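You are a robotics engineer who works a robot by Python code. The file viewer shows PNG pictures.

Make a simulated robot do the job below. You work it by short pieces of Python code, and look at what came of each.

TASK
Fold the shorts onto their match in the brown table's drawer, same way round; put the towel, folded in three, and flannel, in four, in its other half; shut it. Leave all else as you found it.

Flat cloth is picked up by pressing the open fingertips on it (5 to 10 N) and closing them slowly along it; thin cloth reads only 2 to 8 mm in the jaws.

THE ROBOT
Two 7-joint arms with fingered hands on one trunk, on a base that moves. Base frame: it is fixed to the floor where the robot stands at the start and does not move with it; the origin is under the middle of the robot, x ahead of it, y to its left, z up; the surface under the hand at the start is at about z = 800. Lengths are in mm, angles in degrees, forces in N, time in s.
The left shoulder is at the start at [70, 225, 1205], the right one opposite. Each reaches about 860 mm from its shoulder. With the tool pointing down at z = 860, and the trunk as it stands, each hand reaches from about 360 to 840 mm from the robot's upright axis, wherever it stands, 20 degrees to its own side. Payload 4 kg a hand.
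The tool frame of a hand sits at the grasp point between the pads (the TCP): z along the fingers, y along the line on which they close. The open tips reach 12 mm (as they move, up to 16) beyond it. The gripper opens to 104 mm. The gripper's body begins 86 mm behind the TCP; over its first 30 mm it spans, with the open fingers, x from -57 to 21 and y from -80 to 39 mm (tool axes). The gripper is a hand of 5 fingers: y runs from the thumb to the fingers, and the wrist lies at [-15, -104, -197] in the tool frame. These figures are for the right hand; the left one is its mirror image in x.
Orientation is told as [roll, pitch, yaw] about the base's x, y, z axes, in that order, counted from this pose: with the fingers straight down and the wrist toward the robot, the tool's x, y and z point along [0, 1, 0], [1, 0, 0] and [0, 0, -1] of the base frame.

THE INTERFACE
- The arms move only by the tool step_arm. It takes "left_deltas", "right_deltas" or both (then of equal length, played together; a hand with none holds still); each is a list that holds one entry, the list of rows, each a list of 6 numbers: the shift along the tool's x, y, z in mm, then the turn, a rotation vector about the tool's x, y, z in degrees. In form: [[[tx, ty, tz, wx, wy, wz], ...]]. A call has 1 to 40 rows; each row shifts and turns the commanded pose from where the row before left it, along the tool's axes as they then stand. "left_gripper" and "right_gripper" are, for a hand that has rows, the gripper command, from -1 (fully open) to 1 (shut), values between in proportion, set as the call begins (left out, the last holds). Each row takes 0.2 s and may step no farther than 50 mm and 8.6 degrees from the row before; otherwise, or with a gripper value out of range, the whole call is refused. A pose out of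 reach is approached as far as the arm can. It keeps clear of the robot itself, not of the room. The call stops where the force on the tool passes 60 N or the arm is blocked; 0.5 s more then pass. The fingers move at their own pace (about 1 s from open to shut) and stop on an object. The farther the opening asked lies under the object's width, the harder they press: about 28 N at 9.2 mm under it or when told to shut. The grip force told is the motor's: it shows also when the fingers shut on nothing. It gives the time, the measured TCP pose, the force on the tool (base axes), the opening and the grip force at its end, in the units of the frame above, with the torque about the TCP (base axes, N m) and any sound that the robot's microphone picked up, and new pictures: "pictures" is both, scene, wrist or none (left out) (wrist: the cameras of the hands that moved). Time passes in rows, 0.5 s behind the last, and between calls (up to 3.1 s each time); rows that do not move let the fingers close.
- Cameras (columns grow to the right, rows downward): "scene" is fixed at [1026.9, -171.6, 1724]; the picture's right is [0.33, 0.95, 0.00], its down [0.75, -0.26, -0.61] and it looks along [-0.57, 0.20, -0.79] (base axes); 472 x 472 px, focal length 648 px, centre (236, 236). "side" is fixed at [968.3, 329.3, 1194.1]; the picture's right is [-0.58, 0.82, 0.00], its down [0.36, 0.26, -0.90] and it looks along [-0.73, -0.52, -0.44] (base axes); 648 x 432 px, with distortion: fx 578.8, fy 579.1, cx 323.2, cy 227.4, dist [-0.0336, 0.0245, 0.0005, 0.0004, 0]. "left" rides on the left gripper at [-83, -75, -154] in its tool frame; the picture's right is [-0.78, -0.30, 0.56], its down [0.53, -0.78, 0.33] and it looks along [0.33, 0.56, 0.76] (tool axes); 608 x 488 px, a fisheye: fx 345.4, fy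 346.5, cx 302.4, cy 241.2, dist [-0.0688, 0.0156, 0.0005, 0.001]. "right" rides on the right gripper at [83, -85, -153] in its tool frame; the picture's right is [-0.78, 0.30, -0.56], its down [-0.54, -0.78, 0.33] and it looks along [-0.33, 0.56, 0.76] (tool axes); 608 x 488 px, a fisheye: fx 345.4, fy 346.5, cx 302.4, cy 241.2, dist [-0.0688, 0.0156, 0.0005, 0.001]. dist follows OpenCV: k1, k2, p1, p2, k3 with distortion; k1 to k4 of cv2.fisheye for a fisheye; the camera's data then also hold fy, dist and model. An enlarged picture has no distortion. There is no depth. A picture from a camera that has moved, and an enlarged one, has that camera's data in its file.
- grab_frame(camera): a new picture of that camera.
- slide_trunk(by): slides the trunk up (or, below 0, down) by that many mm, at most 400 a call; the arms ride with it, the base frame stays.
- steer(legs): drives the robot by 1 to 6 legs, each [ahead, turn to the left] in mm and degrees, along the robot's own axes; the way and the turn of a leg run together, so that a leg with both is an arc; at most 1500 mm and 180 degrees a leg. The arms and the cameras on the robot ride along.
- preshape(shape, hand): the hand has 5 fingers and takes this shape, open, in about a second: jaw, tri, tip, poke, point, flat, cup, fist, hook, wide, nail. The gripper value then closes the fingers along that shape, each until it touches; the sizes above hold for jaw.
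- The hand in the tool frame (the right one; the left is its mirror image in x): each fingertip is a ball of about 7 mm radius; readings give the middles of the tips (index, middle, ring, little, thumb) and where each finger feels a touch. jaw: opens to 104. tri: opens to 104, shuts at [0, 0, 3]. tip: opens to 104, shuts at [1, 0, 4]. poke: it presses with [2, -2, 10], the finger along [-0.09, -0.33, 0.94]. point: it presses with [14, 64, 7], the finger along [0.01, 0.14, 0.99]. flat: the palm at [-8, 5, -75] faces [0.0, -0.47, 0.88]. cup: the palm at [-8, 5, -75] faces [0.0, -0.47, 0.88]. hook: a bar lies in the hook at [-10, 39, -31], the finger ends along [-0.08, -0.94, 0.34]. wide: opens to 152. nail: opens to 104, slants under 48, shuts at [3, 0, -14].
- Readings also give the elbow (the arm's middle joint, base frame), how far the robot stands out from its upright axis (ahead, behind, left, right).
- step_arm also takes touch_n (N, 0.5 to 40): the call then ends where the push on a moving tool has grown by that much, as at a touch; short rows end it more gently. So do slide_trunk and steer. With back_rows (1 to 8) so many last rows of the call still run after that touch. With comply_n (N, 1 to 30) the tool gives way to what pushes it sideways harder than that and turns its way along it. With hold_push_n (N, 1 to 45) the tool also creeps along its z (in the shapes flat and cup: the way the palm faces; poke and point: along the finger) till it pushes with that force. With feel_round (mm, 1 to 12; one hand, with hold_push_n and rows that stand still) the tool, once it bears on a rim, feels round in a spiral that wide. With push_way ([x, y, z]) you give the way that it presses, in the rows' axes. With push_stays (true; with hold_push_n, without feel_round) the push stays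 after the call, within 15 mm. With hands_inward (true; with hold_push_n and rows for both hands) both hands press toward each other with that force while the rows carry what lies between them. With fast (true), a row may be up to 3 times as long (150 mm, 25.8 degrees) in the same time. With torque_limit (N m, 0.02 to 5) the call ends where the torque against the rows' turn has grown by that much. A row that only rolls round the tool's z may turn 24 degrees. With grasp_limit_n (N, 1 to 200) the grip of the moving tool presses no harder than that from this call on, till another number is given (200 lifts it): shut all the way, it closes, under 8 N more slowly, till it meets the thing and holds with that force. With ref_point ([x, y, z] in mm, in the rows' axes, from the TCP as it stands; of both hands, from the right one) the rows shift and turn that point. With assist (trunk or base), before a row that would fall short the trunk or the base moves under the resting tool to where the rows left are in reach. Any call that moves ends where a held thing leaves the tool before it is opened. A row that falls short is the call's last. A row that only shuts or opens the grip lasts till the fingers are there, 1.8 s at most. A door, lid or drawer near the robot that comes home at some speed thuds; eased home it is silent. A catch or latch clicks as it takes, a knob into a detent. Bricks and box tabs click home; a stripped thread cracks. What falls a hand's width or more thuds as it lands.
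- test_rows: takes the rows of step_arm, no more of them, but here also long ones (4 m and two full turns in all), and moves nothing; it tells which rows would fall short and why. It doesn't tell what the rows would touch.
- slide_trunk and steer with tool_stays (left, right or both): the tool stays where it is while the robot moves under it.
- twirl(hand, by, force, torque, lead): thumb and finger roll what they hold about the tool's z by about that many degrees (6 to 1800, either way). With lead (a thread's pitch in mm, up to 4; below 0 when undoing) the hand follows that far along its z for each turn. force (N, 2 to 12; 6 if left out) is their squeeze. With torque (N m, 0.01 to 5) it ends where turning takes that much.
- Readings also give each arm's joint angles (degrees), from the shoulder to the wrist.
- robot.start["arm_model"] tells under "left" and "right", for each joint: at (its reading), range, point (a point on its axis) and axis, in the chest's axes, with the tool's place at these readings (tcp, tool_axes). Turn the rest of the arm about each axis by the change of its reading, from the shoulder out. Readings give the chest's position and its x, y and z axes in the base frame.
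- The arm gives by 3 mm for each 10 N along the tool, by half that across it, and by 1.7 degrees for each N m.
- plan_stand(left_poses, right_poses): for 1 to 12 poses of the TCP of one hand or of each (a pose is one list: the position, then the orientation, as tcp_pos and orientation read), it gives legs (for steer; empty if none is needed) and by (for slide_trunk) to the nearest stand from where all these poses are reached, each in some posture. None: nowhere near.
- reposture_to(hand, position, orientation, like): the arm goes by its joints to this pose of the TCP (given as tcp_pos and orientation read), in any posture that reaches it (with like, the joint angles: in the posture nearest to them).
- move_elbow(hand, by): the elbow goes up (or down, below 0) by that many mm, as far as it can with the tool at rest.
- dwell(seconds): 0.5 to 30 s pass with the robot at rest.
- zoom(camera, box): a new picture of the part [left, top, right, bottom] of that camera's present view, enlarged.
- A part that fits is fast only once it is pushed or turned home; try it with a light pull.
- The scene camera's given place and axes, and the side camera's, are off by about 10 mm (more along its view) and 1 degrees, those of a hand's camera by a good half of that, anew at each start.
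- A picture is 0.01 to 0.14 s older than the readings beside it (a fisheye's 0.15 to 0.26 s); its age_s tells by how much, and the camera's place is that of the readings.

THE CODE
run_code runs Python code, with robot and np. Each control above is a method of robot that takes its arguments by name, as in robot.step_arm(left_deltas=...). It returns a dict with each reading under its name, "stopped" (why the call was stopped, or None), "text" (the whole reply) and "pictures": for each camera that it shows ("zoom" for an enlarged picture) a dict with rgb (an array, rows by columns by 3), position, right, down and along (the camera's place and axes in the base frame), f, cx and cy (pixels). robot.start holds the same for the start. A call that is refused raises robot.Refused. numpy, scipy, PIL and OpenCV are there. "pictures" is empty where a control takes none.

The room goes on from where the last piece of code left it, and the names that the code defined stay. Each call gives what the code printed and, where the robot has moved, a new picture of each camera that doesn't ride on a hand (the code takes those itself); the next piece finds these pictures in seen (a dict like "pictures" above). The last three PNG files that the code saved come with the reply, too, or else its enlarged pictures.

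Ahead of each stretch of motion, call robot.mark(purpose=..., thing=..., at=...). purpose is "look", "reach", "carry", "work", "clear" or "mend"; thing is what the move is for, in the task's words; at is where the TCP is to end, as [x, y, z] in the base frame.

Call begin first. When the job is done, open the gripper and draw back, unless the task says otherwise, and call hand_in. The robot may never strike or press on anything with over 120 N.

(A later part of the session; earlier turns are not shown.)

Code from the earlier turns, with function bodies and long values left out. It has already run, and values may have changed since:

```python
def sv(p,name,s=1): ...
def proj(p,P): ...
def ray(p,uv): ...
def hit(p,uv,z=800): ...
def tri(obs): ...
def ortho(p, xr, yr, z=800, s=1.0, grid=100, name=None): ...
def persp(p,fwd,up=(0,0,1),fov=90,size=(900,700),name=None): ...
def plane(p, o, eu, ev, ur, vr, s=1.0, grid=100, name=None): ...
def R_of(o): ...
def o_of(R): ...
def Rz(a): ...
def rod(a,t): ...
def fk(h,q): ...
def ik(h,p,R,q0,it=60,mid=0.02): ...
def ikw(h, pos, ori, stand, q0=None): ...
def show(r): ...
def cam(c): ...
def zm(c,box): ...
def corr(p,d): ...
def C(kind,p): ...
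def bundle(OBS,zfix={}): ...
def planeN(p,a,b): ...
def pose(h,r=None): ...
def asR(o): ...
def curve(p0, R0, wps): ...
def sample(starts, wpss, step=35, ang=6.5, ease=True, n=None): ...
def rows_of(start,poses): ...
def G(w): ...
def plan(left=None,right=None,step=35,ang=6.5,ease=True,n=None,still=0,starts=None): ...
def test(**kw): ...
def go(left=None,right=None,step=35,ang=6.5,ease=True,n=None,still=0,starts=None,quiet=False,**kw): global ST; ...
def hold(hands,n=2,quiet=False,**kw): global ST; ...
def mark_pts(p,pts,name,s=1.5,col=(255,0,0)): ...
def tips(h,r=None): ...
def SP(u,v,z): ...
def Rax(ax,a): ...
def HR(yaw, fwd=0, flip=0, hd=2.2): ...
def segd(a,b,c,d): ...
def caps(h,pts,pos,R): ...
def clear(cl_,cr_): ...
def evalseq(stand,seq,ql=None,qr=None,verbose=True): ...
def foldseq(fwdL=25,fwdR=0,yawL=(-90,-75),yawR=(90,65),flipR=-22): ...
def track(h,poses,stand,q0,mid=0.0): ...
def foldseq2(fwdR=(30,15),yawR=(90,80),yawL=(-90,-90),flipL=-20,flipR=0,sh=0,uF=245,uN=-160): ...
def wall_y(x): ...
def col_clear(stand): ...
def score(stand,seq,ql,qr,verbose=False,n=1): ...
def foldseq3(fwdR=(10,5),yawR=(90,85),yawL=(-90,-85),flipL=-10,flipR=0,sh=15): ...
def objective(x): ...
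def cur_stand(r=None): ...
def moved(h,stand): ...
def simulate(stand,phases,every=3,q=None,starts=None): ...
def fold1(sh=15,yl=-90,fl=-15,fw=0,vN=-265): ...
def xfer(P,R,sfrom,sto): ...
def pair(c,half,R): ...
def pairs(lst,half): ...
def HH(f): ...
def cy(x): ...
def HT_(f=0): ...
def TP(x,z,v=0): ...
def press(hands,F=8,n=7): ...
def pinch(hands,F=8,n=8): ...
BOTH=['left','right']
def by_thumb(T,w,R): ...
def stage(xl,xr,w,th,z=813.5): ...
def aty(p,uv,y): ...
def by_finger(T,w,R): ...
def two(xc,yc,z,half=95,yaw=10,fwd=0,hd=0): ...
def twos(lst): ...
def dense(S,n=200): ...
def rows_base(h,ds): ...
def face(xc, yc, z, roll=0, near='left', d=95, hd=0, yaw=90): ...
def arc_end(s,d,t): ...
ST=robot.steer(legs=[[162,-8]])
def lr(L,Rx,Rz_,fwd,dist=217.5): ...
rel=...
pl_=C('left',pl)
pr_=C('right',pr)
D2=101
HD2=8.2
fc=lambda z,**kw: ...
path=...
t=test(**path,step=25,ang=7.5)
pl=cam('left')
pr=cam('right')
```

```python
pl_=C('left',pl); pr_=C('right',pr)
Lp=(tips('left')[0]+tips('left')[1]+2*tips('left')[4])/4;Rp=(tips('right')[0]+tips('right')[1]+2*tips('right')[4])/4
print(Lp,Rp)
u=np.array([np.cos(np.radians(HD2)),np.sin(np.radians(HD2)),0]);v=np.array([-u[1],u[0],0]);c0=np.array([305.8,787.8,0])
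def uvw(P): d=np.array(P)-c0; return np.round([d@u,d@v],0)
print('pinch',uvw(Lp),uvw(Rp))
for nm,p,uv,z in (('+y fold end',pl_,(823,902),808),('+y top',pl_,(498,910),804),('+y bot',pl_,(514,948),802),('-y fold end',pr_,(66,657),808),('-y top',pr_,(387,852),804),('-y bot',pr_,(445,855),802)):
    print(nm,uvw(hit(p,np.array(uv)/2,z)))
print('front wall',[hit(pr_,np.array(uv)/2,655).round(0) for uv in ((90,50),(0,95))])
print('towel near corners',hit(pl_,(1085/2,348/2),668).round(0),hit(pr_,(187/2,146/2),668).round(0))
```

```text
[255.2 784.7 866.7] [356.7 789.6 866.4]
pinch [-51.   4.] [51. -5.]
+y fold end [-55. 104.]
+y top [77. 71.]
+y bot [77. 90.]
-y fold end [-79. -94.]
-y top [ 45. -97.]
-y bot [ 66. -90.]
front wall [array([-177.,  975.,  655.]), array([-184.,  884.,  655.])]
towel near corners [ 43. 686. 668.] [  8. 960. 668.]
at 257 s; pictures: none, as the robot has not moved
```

```python
ff=lambda x,y,z,roll=0,hd=7.5: face(x,y,z,roll=roll,near='left',d=D2,hd=hd)
lift=twos([fc(945),ff(295,815,968,hd=7.8)])
test(**lift,step=22)
qa,sa=simulate(cur_stand(),[('lift',lift)])
for dback in (-300,-330,-360):
    S1=cur_stand();S2=arc_end(S1,dback,0);print('=====',np.round(S2))
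    s3={h:xfer(*sa[h],S1,S2) for h in sa};print([s3[h][0].round() for h in s3])
    simulate(S2,[('in',twos([ff(-80,920,880,5),ff(-85,935,815,10)])),('lay',twos([ff(-85,933,795,10),ff(-83,890,768,14),ff(-80,825,718,21),ff(-78,772,686,26)])),('out',twos([ff(-78,755,700,26),ff(-78,770,830,5)]))],q=qa,starts=s3)
```

```text
7 rows: every row is in reach
left fingertips at the last pose, as now bent (base frame): [[239.0, 803.0, 964.0], [252.0, 806.0, 963.0], [273.0, 812.0, 968.0], [288.0, 812.0, 980.0], [244.0, 818.0, 964.0]]
right fingertips at the last pose, as now bent (base frame): [[339.0, 826.0, 963.0], [354.0, 825.0, 964.0], [372.0, 824.0, 968.0], [388.0, 828.0, 980.0], [344.0, 812.0, 965.0]]
lift gap 11 wall 804
    left err 0 q [ 86.  35. -93. 113.  85. -50.   1.] margin [ 84.  52.  50.  31.  79.  65. 171.] elbow [ 186. 1218. 1185.] min ez 1146
    right err 0 q [ 67.  17. -60.  76.  91. -82. -50.] margin [103.  40.  86.  68.  72.  33. 111.] elbow [ 150.  519. 1090.] min ez 1062
===== [-494.  873.   -4. 1204.]
[array([-54., 832., 968.]), array([ 46., 845., 968.])]
in gap 11 wall 851
    left err 0 q [  72.   45. -106.  123.   59.  -47.    7.] margin [ 84.  61.  41.  16.  81.  66. 165.] elbow [-157. 1292. 1124.] min ez 1124
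    right err 0 q [ 47.  13. -66.  80.  83. -61. -54.] margin [104.  36.  81.  56.  74.  35. 118.] elbow [-202.  570.  990.] min ez 990
lay gap 11 wall 843
    left err 0 q [  61.    1. -109.   78.   61.  -57.   10.] margin [100.  24.  38.  24. 103.  58. 158.] elbow [-125. 1058. 1037.] min ez 1037
    right err 0 q [  35.   20.  -51.   50.  110.  -72. -107.] margin [101.  35.  81.  48.  54.  43.  65.] elbow [-261.  532.  952.] min ez 952
out gap 11 wall 775
    left err 0 q [ 69.  19. -99. 108.  56. -51.  19.] margin [101.  22.  39.  36. 102.  57. 153.] elbow [-105. 1157. 1087.] min ez 1041
    right err 0 q [ 47.  33. -60.  89.  91. -70. -62.] margin [101.  46.  87.  51.  54.  42.  66.] elbow [-239.  463. 1017.] min ez 956
===== [-524.  875.   -4. 1204.]
[array([-84., 834., 968.]), array([ 16., 848., 968.])]
in gap 11 wall 859
    left err 0 q [  73.   44. -105.  117.   66.  -46.    1.] margin [ 84.  61.  42.  22.  81.  66. 171.] elbow [-181. 1288. 1128.] min ez 1128
    right err 0 q [ 49.  10. -64.  72.  86. -63. -59.] margin [104.  33.  82.  63.  74.  35. 113.] elbow [-221.  587.  998.] min ez 998
lay gap 11 wall 868
    left err 0 q [  62.   -0. -108.   72.   66.  -55.    4.] margin [ 99.  23.  39.  29.  98.  60. 164.] elbow [-152. 1053. 1043.] min ez 1043
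    right err 0 q [  40.   14.  -50.   37.  109.  -76. -112.] margin [105.  32.  83.  35.  55.  39.  60.] elbow [-260.  562.  965.] min ez 962
out gap 11 wall 795
    left err 0 q [ 71.  18. -99. 103.  62. -49.  13.] margin [ 99.  21.  40.  41.  97.  59. 159.] elbow [-131. 1156. 1096.] min ez 1047
    right err 0 q [ 49.  29. -59.  82.  92. -72. -66.] margin [105.  40.  88.  38.  54.  38.  62.] elbow [-253.  482. 1019.] min ez 967
===== [-554.  878.   -4. 1204.]
[array([-114.,  836.,  968.]), array([-14., 850., 968.])]
in gap 11 wall 867
    left err 0 q [  74.   42. -104.  111.   71.  -45.   -5.] margin [ 85.  60.  43.  27.  80.  66. 166.] elbow [-204. 1282. 1130.] min ez 1130
    right err 0 q [ 52.   6. -63.  63.  88. -64. -65.] margin [104.  29.  84.  61.  74.  35. 107.] elbow [-239.  608. 1008.] min ez 1008
lay gap 11 wall 897
    left err 0 q [  63.   -2. -108.   65.   71.  -54.   -3.] margin [ 98.  21.  39.  35.  93.  61. 167.] elbow [-181. 1045. 1047.] min ez 1047
    right err 1 q [  51.    3.  -48.    7.  109.  -82. -125.] margin [110.  26.  84.   5.  55.  33.  47.] elbow [-239.  624. 1006.] min ez 977
out gap 11 wall 817
    left err 0 q [ 72.  18. -99.  97.  67. -47.   6.] margin [ 98.  19.  40.  47.  93.  60. 166.] elbow [-158. 1153. 1103.] min ez 1052
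    right err 1 q [ 52.  25. -58.  73.  93. -74. -70.] margin [110.  29.  89.   9.  55.  31.  49.] elbow [-266.  503. 1024.] min ez 985
at 257 s; pictures: scene, side
```

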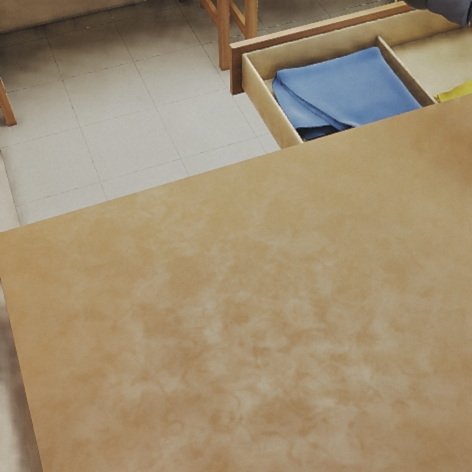

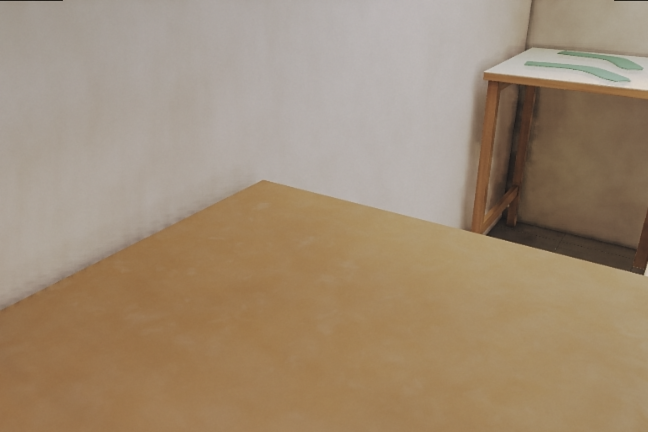

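```python
robot.mark(purpose='carry',thing='flannel',at=[-135,925,825])
go(**lift,step=22,quiet=True)
ST=robot.steer(legs=[[-320,0]]); show(ST)
path=twos([ff(-72,905,900,5),ff(-85,932,825,10)])
t=test(**path,step=20)
if 'every row is in reach' in t['text']:
    go(**path,step=20)
pl=cam('left'); pr=cam('right')
sv(pl,'l.png',2); sv(pr,'r.png',2)
```

```text
stopped: None t 261.7 base [-528.0, 874.5, -4.3] chest [-528.4, 875.9, 1203.5]
left [-87.3, 834.5, 968.5] [0.0, 0.1, -82.2] F [-0.7, 0.5, -0.7] w 0.0 ff 28.3 q [86.7, 34.7, -93.0, 112.6, 85.3, -49.6, 0.5] el [-146.0, 1244.0, 1186.0]
right [12.3, 848.3, 968.2] [-0.4, 0.1, 98.2] F [2.9, 0.7, 0.6] w 0.0 ff 27.9 q [67.8, 16.9, -60.4, 76.4, 91.6, -81.7, -50.7] el [-182.0, 544.0, 1091.0]
11 rows: every row is in reach
left fingertips at the last pose, as now bent (base frame): [[-141.0, 921.0, 820.0], [-127.0, 924.0, 819.0], [-107.0, 929.0, 825.0], [-91.0, 927.0, 836.0], [-137.0, 936.0, 823.0]]
right fingertips at the last pose, as now bent (base frame): [[-41.0, 944.0, 821.0], [-26.0, 943.0, 821.0], [-7.0, 941.0, 825.0], [8.0, 943.0, 837.0], [-35.0, 930.0, 820.0]]
stopped: None t 265.0 base [-527.9, 874.5, -4.3] chest [-527.4, 876.1, 1203.7]
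left [-134.1, 925.3, 824.1] [-0.1, 9.8, -82.4] F [-1.0, -0.3, 2.3] w 0.0 ff 27.9 q [74.6, 43.2, -104.6, 117.3, 67.3, -46.3, 1.2] el [-181.0, 1287.0, 1132.0]
right [-34.6, 939.5, 824.6] [0.1, -10.0, 97.5] F [1.1, 2.4, -0.6] w 0.0 ff 27.6 q [50.1, 10.0, -63.2, 72.6, 86.0, -64.1, -58.3] el [-222.0, 586.0, 1000.0]
  > left joints allow a turn about the tool's z of: [80.0, -150.0]
  > right joints allow a turn about the tool's z of: [90.0, -70.0]
at 266 s; pictures: scene, side, l.png, r.png
```

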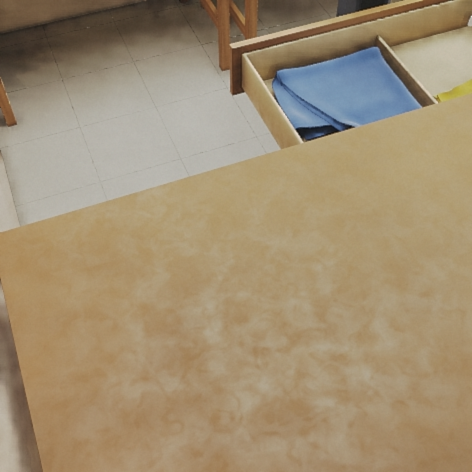

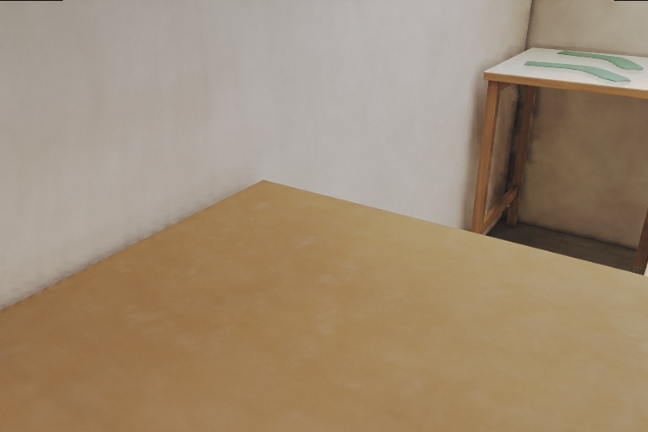

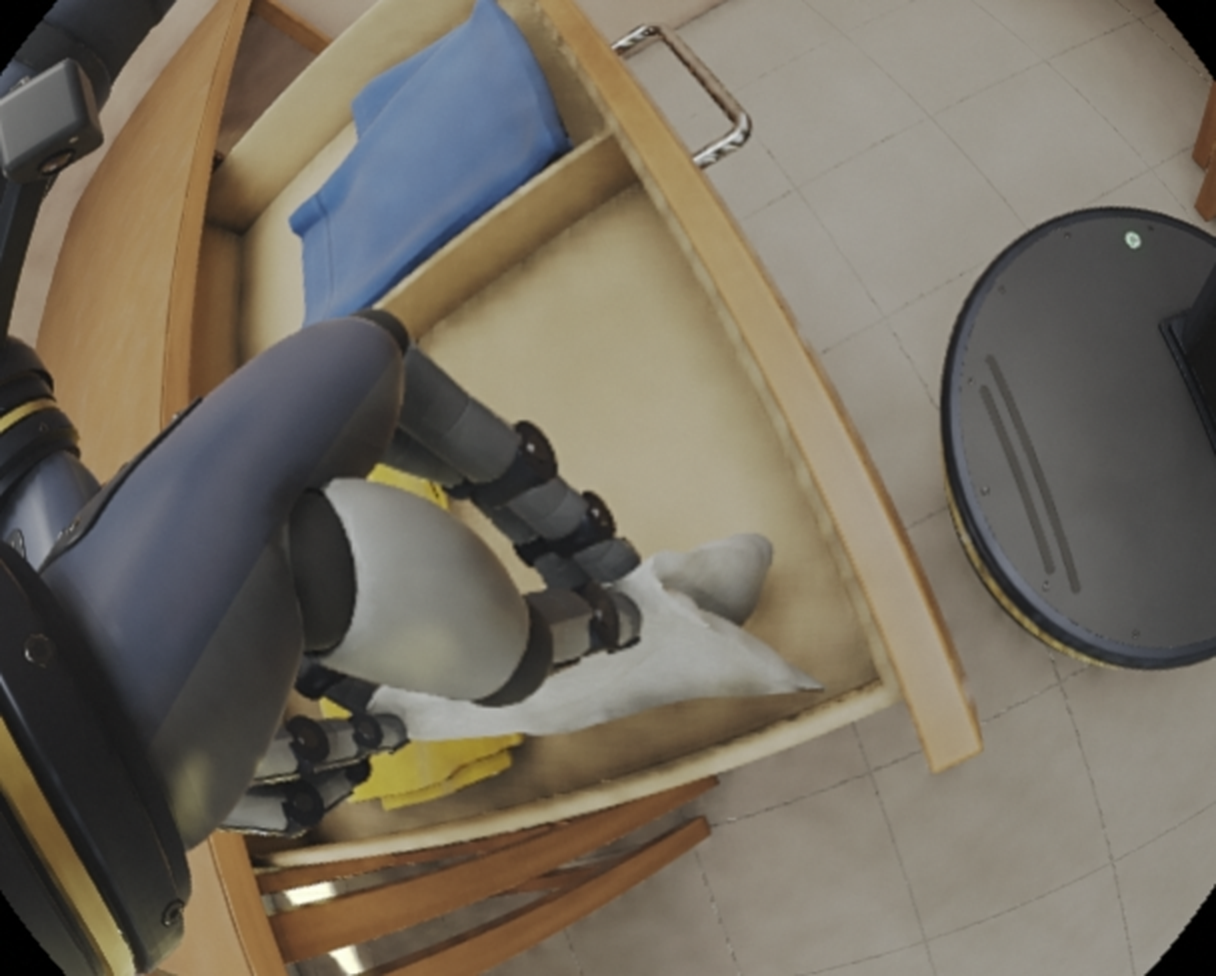

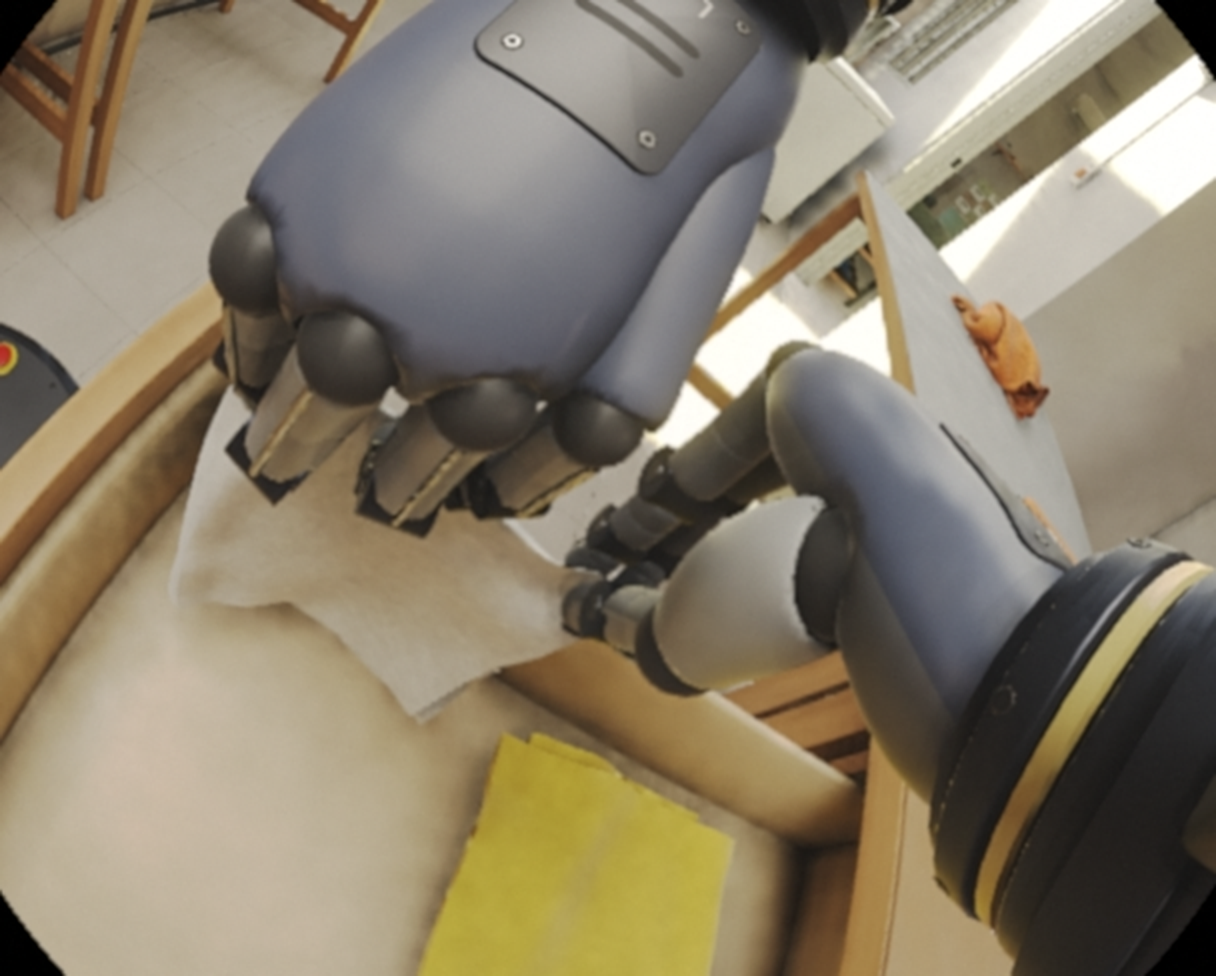

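```python
pl_=C('left',pl); pr_=C('right',pr)
print('-y fold corner',tri([(pl_,(768/2,543/2)),(pr_,(174/2,597/2))]))
for nm,p,uv in (('+y fold corner',pl_,(822,688)),('-y free corner',pr_,(418,720)),('-y edge mid',pr_,(292,604)),('+y silhouette',pl_,(560,733))):
    print(nm,[hit(p,np.array(uv)/2,z).round(0) for z in (720,705,690,675)])
a=ortho(pl_,(-280,100),(540,1030),z=743,s=2,grid=50,name='o1.png')
print('floor corner div/front',hit(pl_,(640/2,183/2),655),'towel',hit(pr_,(503/2,737/2),668),hit(pr_,(422/2,974/2),668))
print('wall top inner',[hit(pl_,np.array(uv)/2,743).round(0) for uv in ((880,680),(600,790),(700,262))])
print('handle',[hit(pl_,np.array(uv)/2,699).round(0) for uv in ((658,32),(742,125))])
z=zm('left',[300,240,460,390]); sv(z,'z1.png',1.3)
z=zm('right',[60,230,300,400]); sv(z,'z2.png',1.3)
```

```text
-y fold corner (array([-148.4,  902.1,  686. ]), [3.404852523020639, 3.405142338717922])
+y fold corner [array([-160.,  969.,  720.]), array([-156.,  969.,  705.]), array([-153.,  969.,  690.]), array([-150.,  969.,  675.])]
-y free corner [array([-35., 917., 720.]), array([-31., 923., 705.]), array([-27., 929., 690.]), array([-24., 934., 675.])]
-y edge mid [array([-101.,  925.,  720.]), array([-102.,  931.,  705.]), array([-102.,  937.,  690.]), array([-102.,  944.,  675.])]
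+y silhouette [array([-41., 952., 720.]), array([-31., 951., 705.]), array([-21., 950., 690.]), array([-11., 949., 675.])]
floor corner div/front [-159.6  646.4  655. ] towel [ 20.9 955.4 668. ] [ 34.  822.7 668. ]
wall top inner [array([-185.,  974.,  743.]), array([-67., 980., 743.]), array([-184.,  793.,  743.])]
handle [array([-229.,  568.,  699.]), array([-236.,  690.,  699.])]
at 266 s; pictures: o1.png, z1.png, z2.png
```

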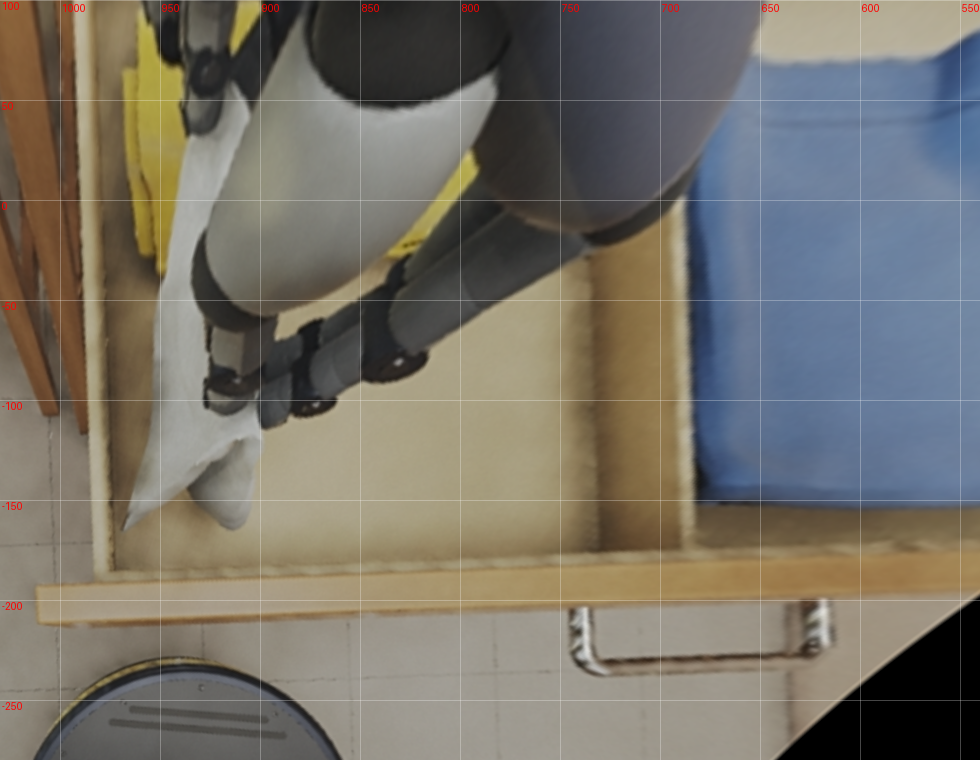

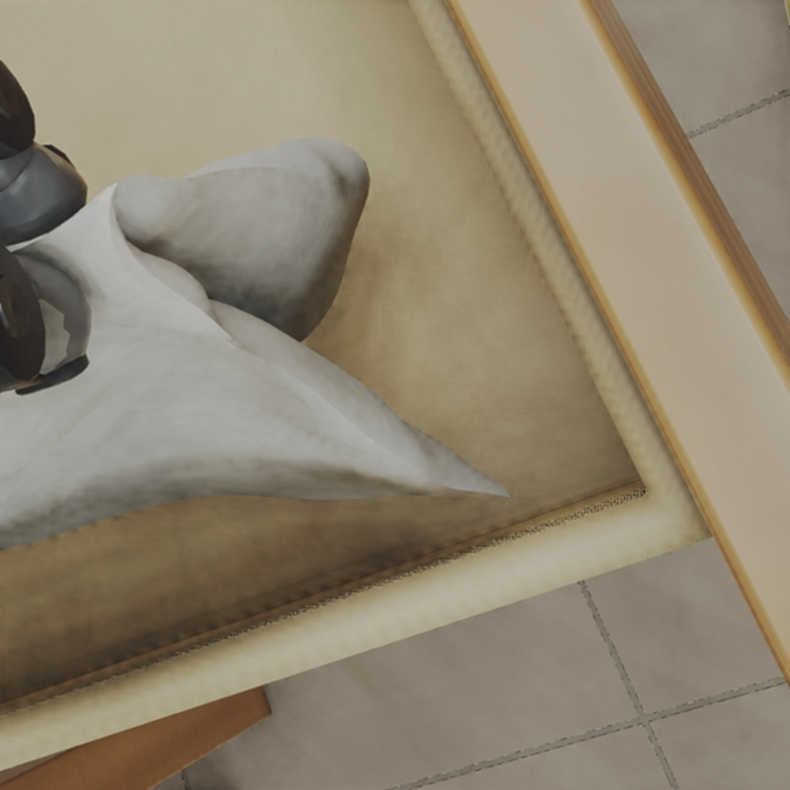

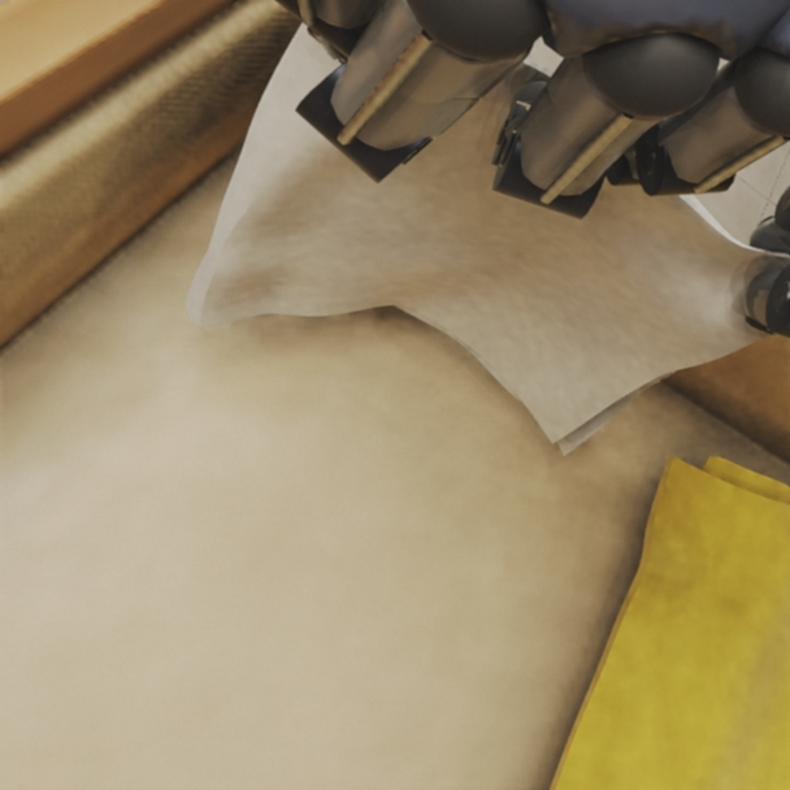

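```python
path=twos([ff(-81,933,800,10),ff(-81,924,790,10),ff(-79,880,776,13),ff(-76,815,735,19),ff(-74,756,687,25)])
t=test(**path,step=17)
if 'every row is in reach' in t['text']:
    robot.mark(purpose='carry',thing='flannel',at=[-124,749,687])
    go(**path,step=17)
pl=cam('left'); pr=cam('right')
pl_=C('left',pl); pr_=C('right',pr)
a=ortho(pl_,(-200,60),(650,990),z=660,s=2.6,grid=25,name='o1.png')
sv(pl,'l.png',2); sv(pr,'r.png',2)
```

```text
16 rows: every row is in reach
left fingertips at the last pose, as now bent (base frame): [[-131.0, 747.0, 682.0], [-118.0, 750.0, 681.0], [-97.0, 753.0, 687.0], [-81.0, 749.0, 697.0], [-126.0, 761.0, 688.0]]
right fingertips at the last pose, as now bent (base frame): [[-30.0, 768.0, 684.0], [-15.0, 767.0, 684.0], [3.0, 765.0, 686.0], [20.0, 763.0, 698.0], [-25.0, 755.0, 680.0]]
stopped: None t 269.4 base [-527.9, 874.5, -4.3] chest [-527.5, 875.9, 1204.1]
left [-124.6, 749.3, 687.0] [0.0, 25.1, -82.7] F [-0.3, 1.9, 3.9] w 0.0 ff 27.8 q [60.9, -2.2, -106.4, 68.2, 66.2, -54.9, 1.4] el [-159.0, 1041.0, 1039.0]
right [-23.8, 762.4, 686.9] [-0.4, -25.1, 97.4] F [-0.8, 3.9, -1.5] w 0.0 ff 28.3 q [41.1, 14.4, -48.0, 34.3, 107.9, -77.3, -113.0] el [-259.0, 561.0, 969.0]
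  > left joints allow a turn about the tool's z of: [40.0, -80.0]
  > right joints allow a turn about the tool's z of: [60.0, -10.0]
at 271 s; pictures: scene, side, o1.png, l.png, r.png
```

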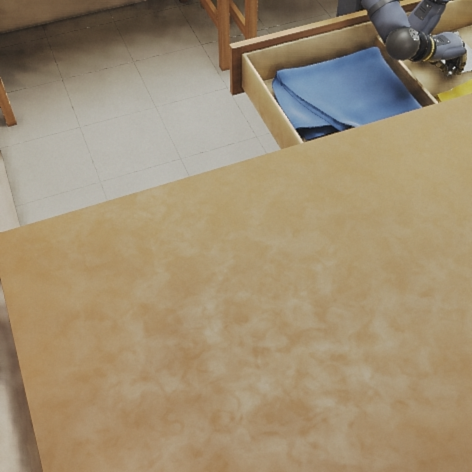

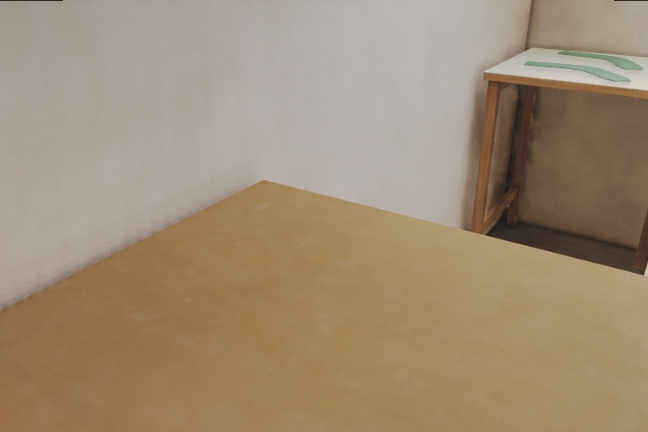

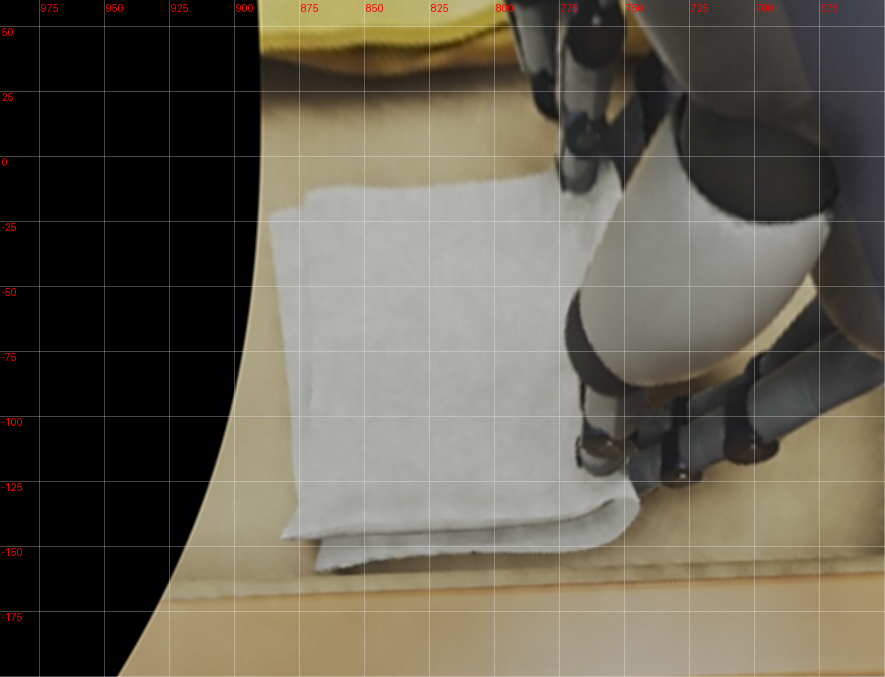

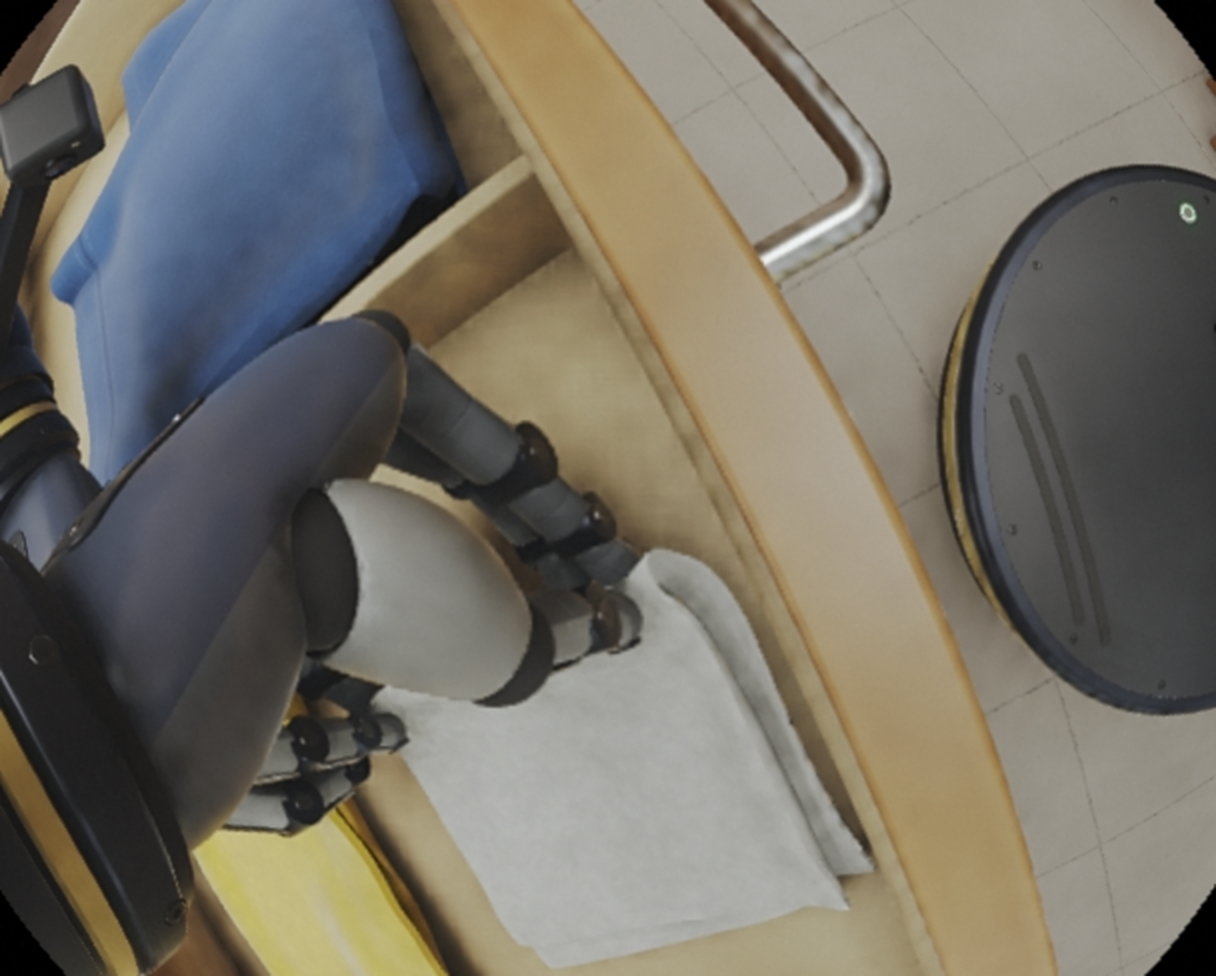

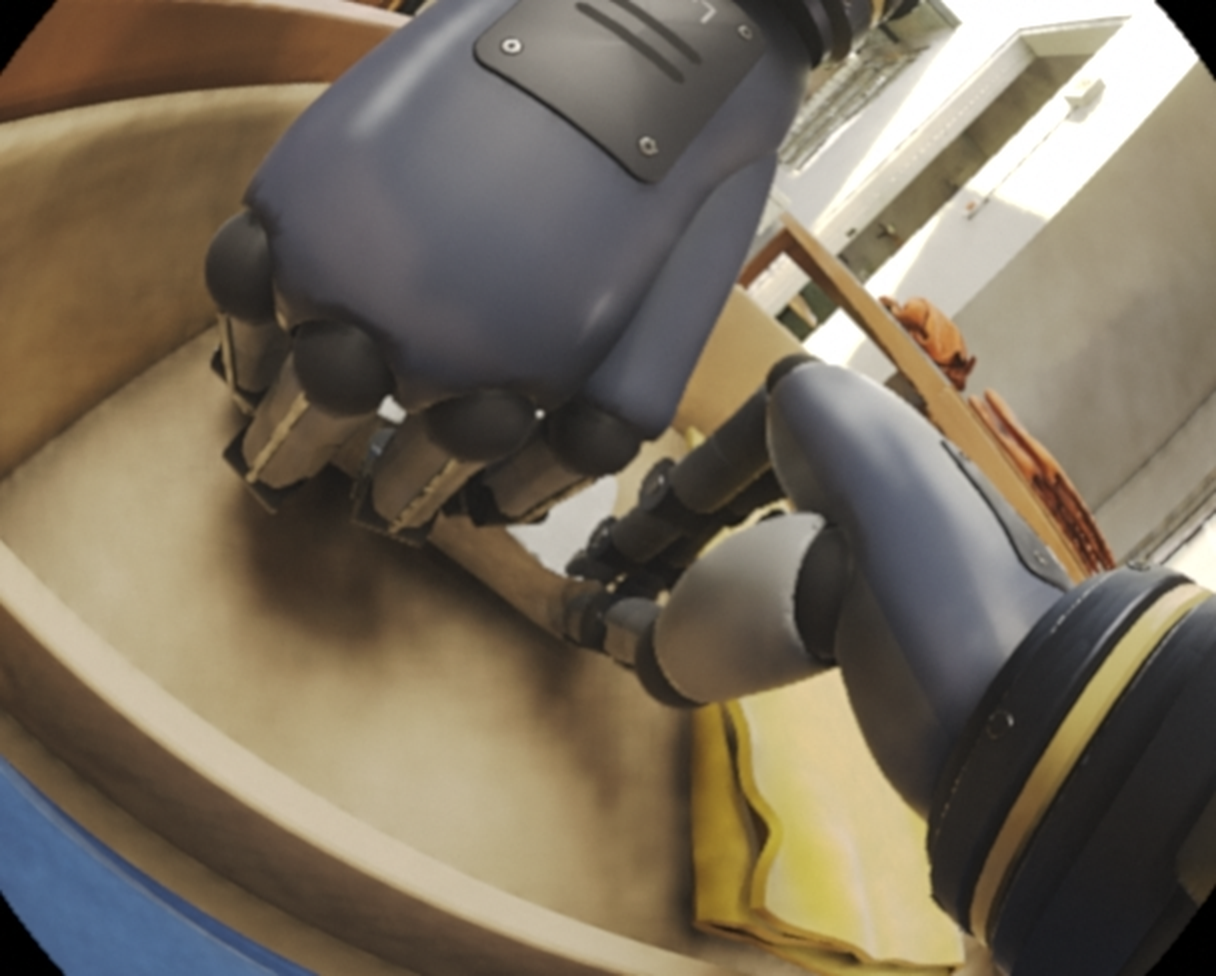

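```python
robot.mark(purpose='clear',thing='flannel',at=[-130,800,850])
hold(BOTH,2,left_gripper=G(38),right_gripper=G(38),quiet=True)
a1=ff(-74,751,697,25);a2=ff(-74,748,735,22)
path=dict(left=[a1[0],a2[0],(np.array([-125,790,815.]),HR(-80,0,8,5)),(np.array([-120,880,860.]),HR(-55,0,0,2))],
          right=[a1[1],a2[1],(np.array([-20,730,815.]),HR(80,0,8,5)),(np.array([-50,660,860.]),HR(55,0,0,2))])
t=test(**path,step=25,ang=7)
if 'every row is in reach' in t['text']:
    go(**path,step=25,ang=7)
pl=cam('left'); pr=cam('right')
pl_=C('left',pl); pr_=C('right',pr)
a=ortho(pl_,(-200,230),(640,1000),z=662,s=2.2,grid=25,name='o1.png')
sv(pl,'l.png',2); sv(pr,'r.png',2)
```

```text
12 rows: every row is in reach
left fingertips at the last pose, as now bent (base frame): [[-109.0, 856.0, 856.0], [-96.0, 866.0, 856.0], [-82.0, 875.0, 860.0], [-69.0, 883.0, 872.0], [-137.0, 902.0, 857.0]]
right fingertips at the last pose, as now bent (base frame): [[-40.0, 685.0, 856.0], [-26.0, 675.0, 856.0], [-11.0, 666.0, 860.0], [2.0, 660.0, 872.0], [-64.0, 637.0, 857.0]]
stopped: None t 275.3 base [-527.9, 874.5, -4.3] chest [-527.5, 875.7, 1203.8]
left [-119.8, 880.3, 860.7] [0.1, 0.0, -52.7] F [-0.1, 1.2, 0.8] w 37.1 ff 0.0 q [60.3, 41.8, -87.9, 125.4, 37.7, -59.2, 42.4] el [-199.0, 1281.0, 1076.0]
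right [-49.3, 659.4, 860.7] [0.3, 0.4, 57.0] F [1.1, 1.4, 1.4] w 39.0 ff 0.1 q [42.4, 52.7, -54.2, 105.8, 75.7, -58.0, -21.1] el [-344.0, 382.0, 1054.0]
  > left joints allow a turn about the tool's z of: [210.0, -70.0]
  > right joints allow a turn about the tool's z of: [170.0, -170.0]
at 275 s; pictures: scene, side, o1.png, l.png, r.png
```

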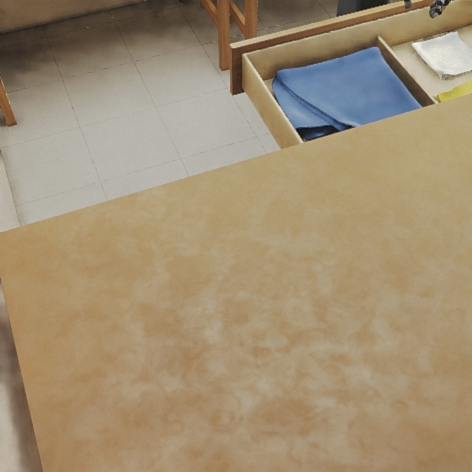

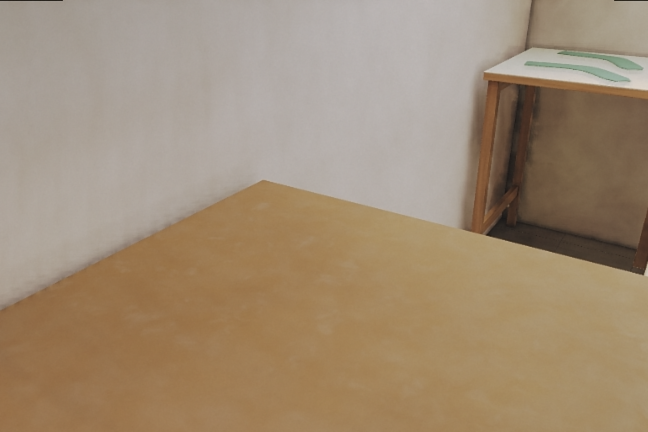

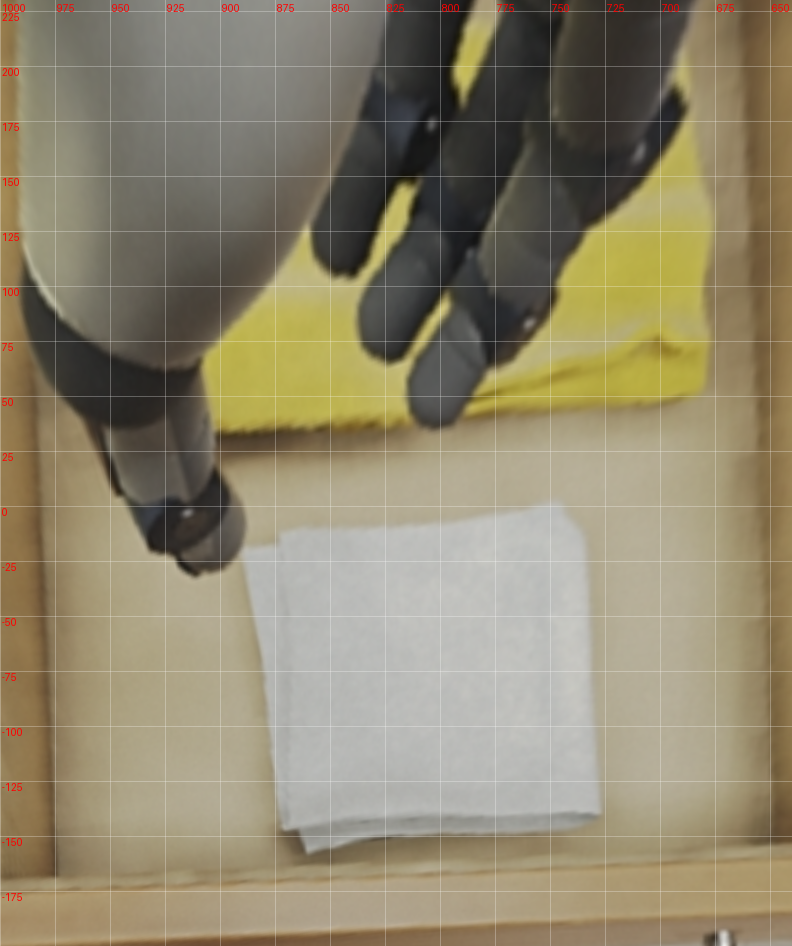

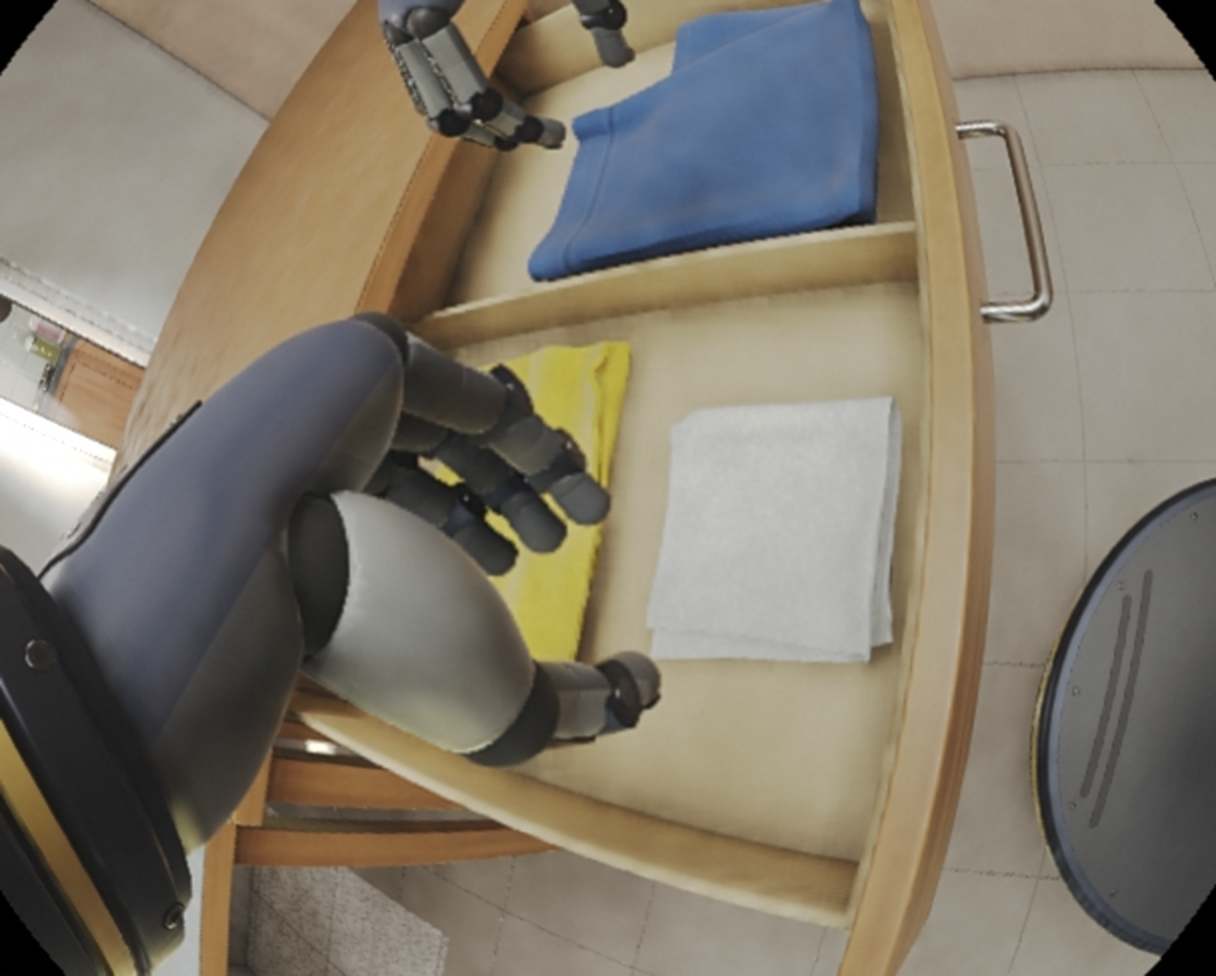

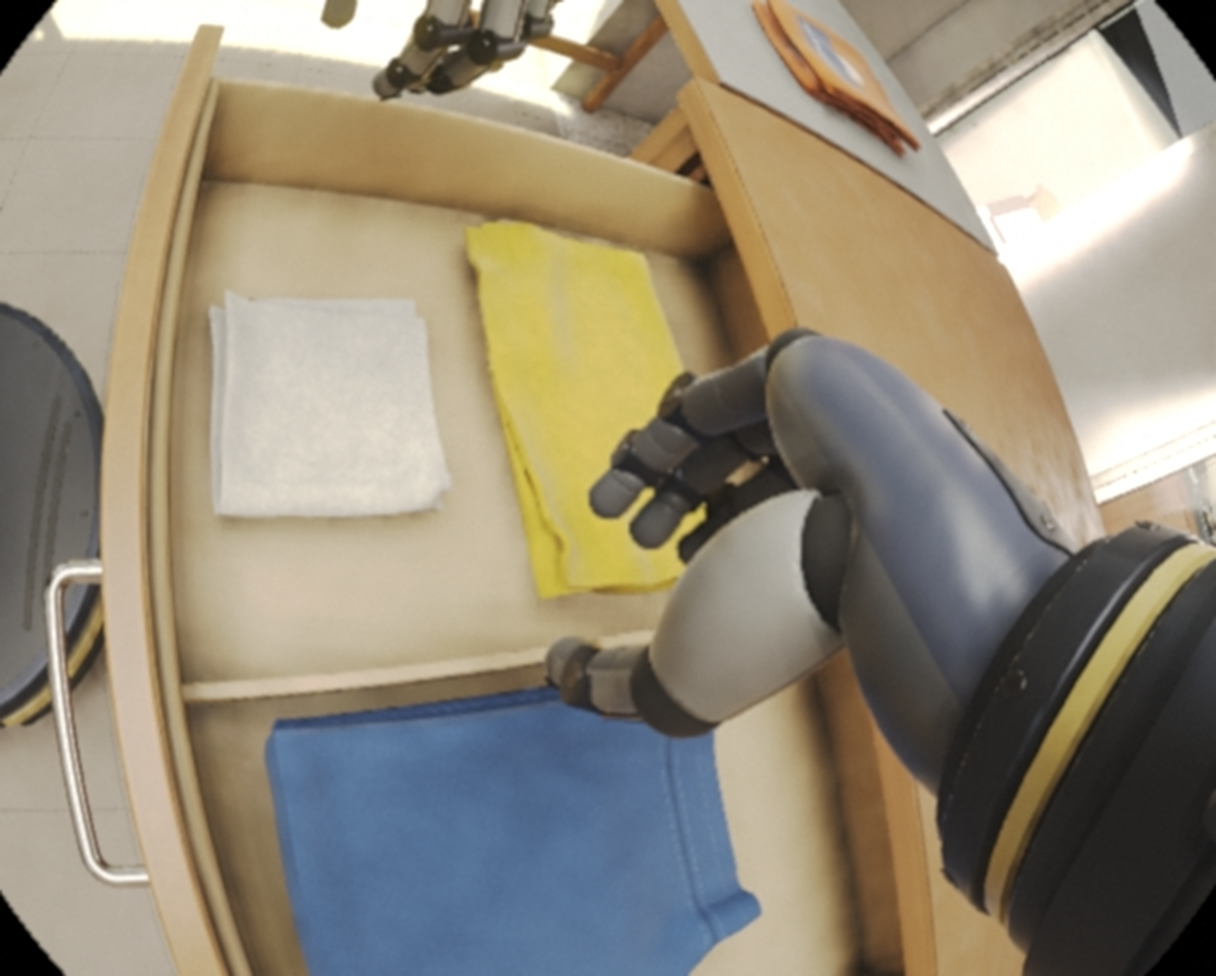

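```python
z=zm('scene',[250,15,472,160]); sv(z,'z1.png',1.6)
z=zm('left',[240,0,460,160]); sv(z,'z2.png',1.5)
z=zm('right',[90,90,370,310]); sv(z,'z3.png',1.5)
for a,b in (((1040,308),(58,578)),((1005,133),(100,876)),((983,314),(102,572)),((958,131),(148,877))):
    p,e=tri([(pl_,np.array(a)/2),(pr_,np.array(b)/2)]);print(p.round(0),np.round(e,1))
```

```text
[-231.  696.  700.] [0.2 0.2]
[-226.  559.  697.] [1.7 1.7]
[-203.  699.  703.] [4. 4.]
[-197.  561.  704.] [4.5 4.5]
at 275 s; pictures: z1.png, z2.png, z3.png
```

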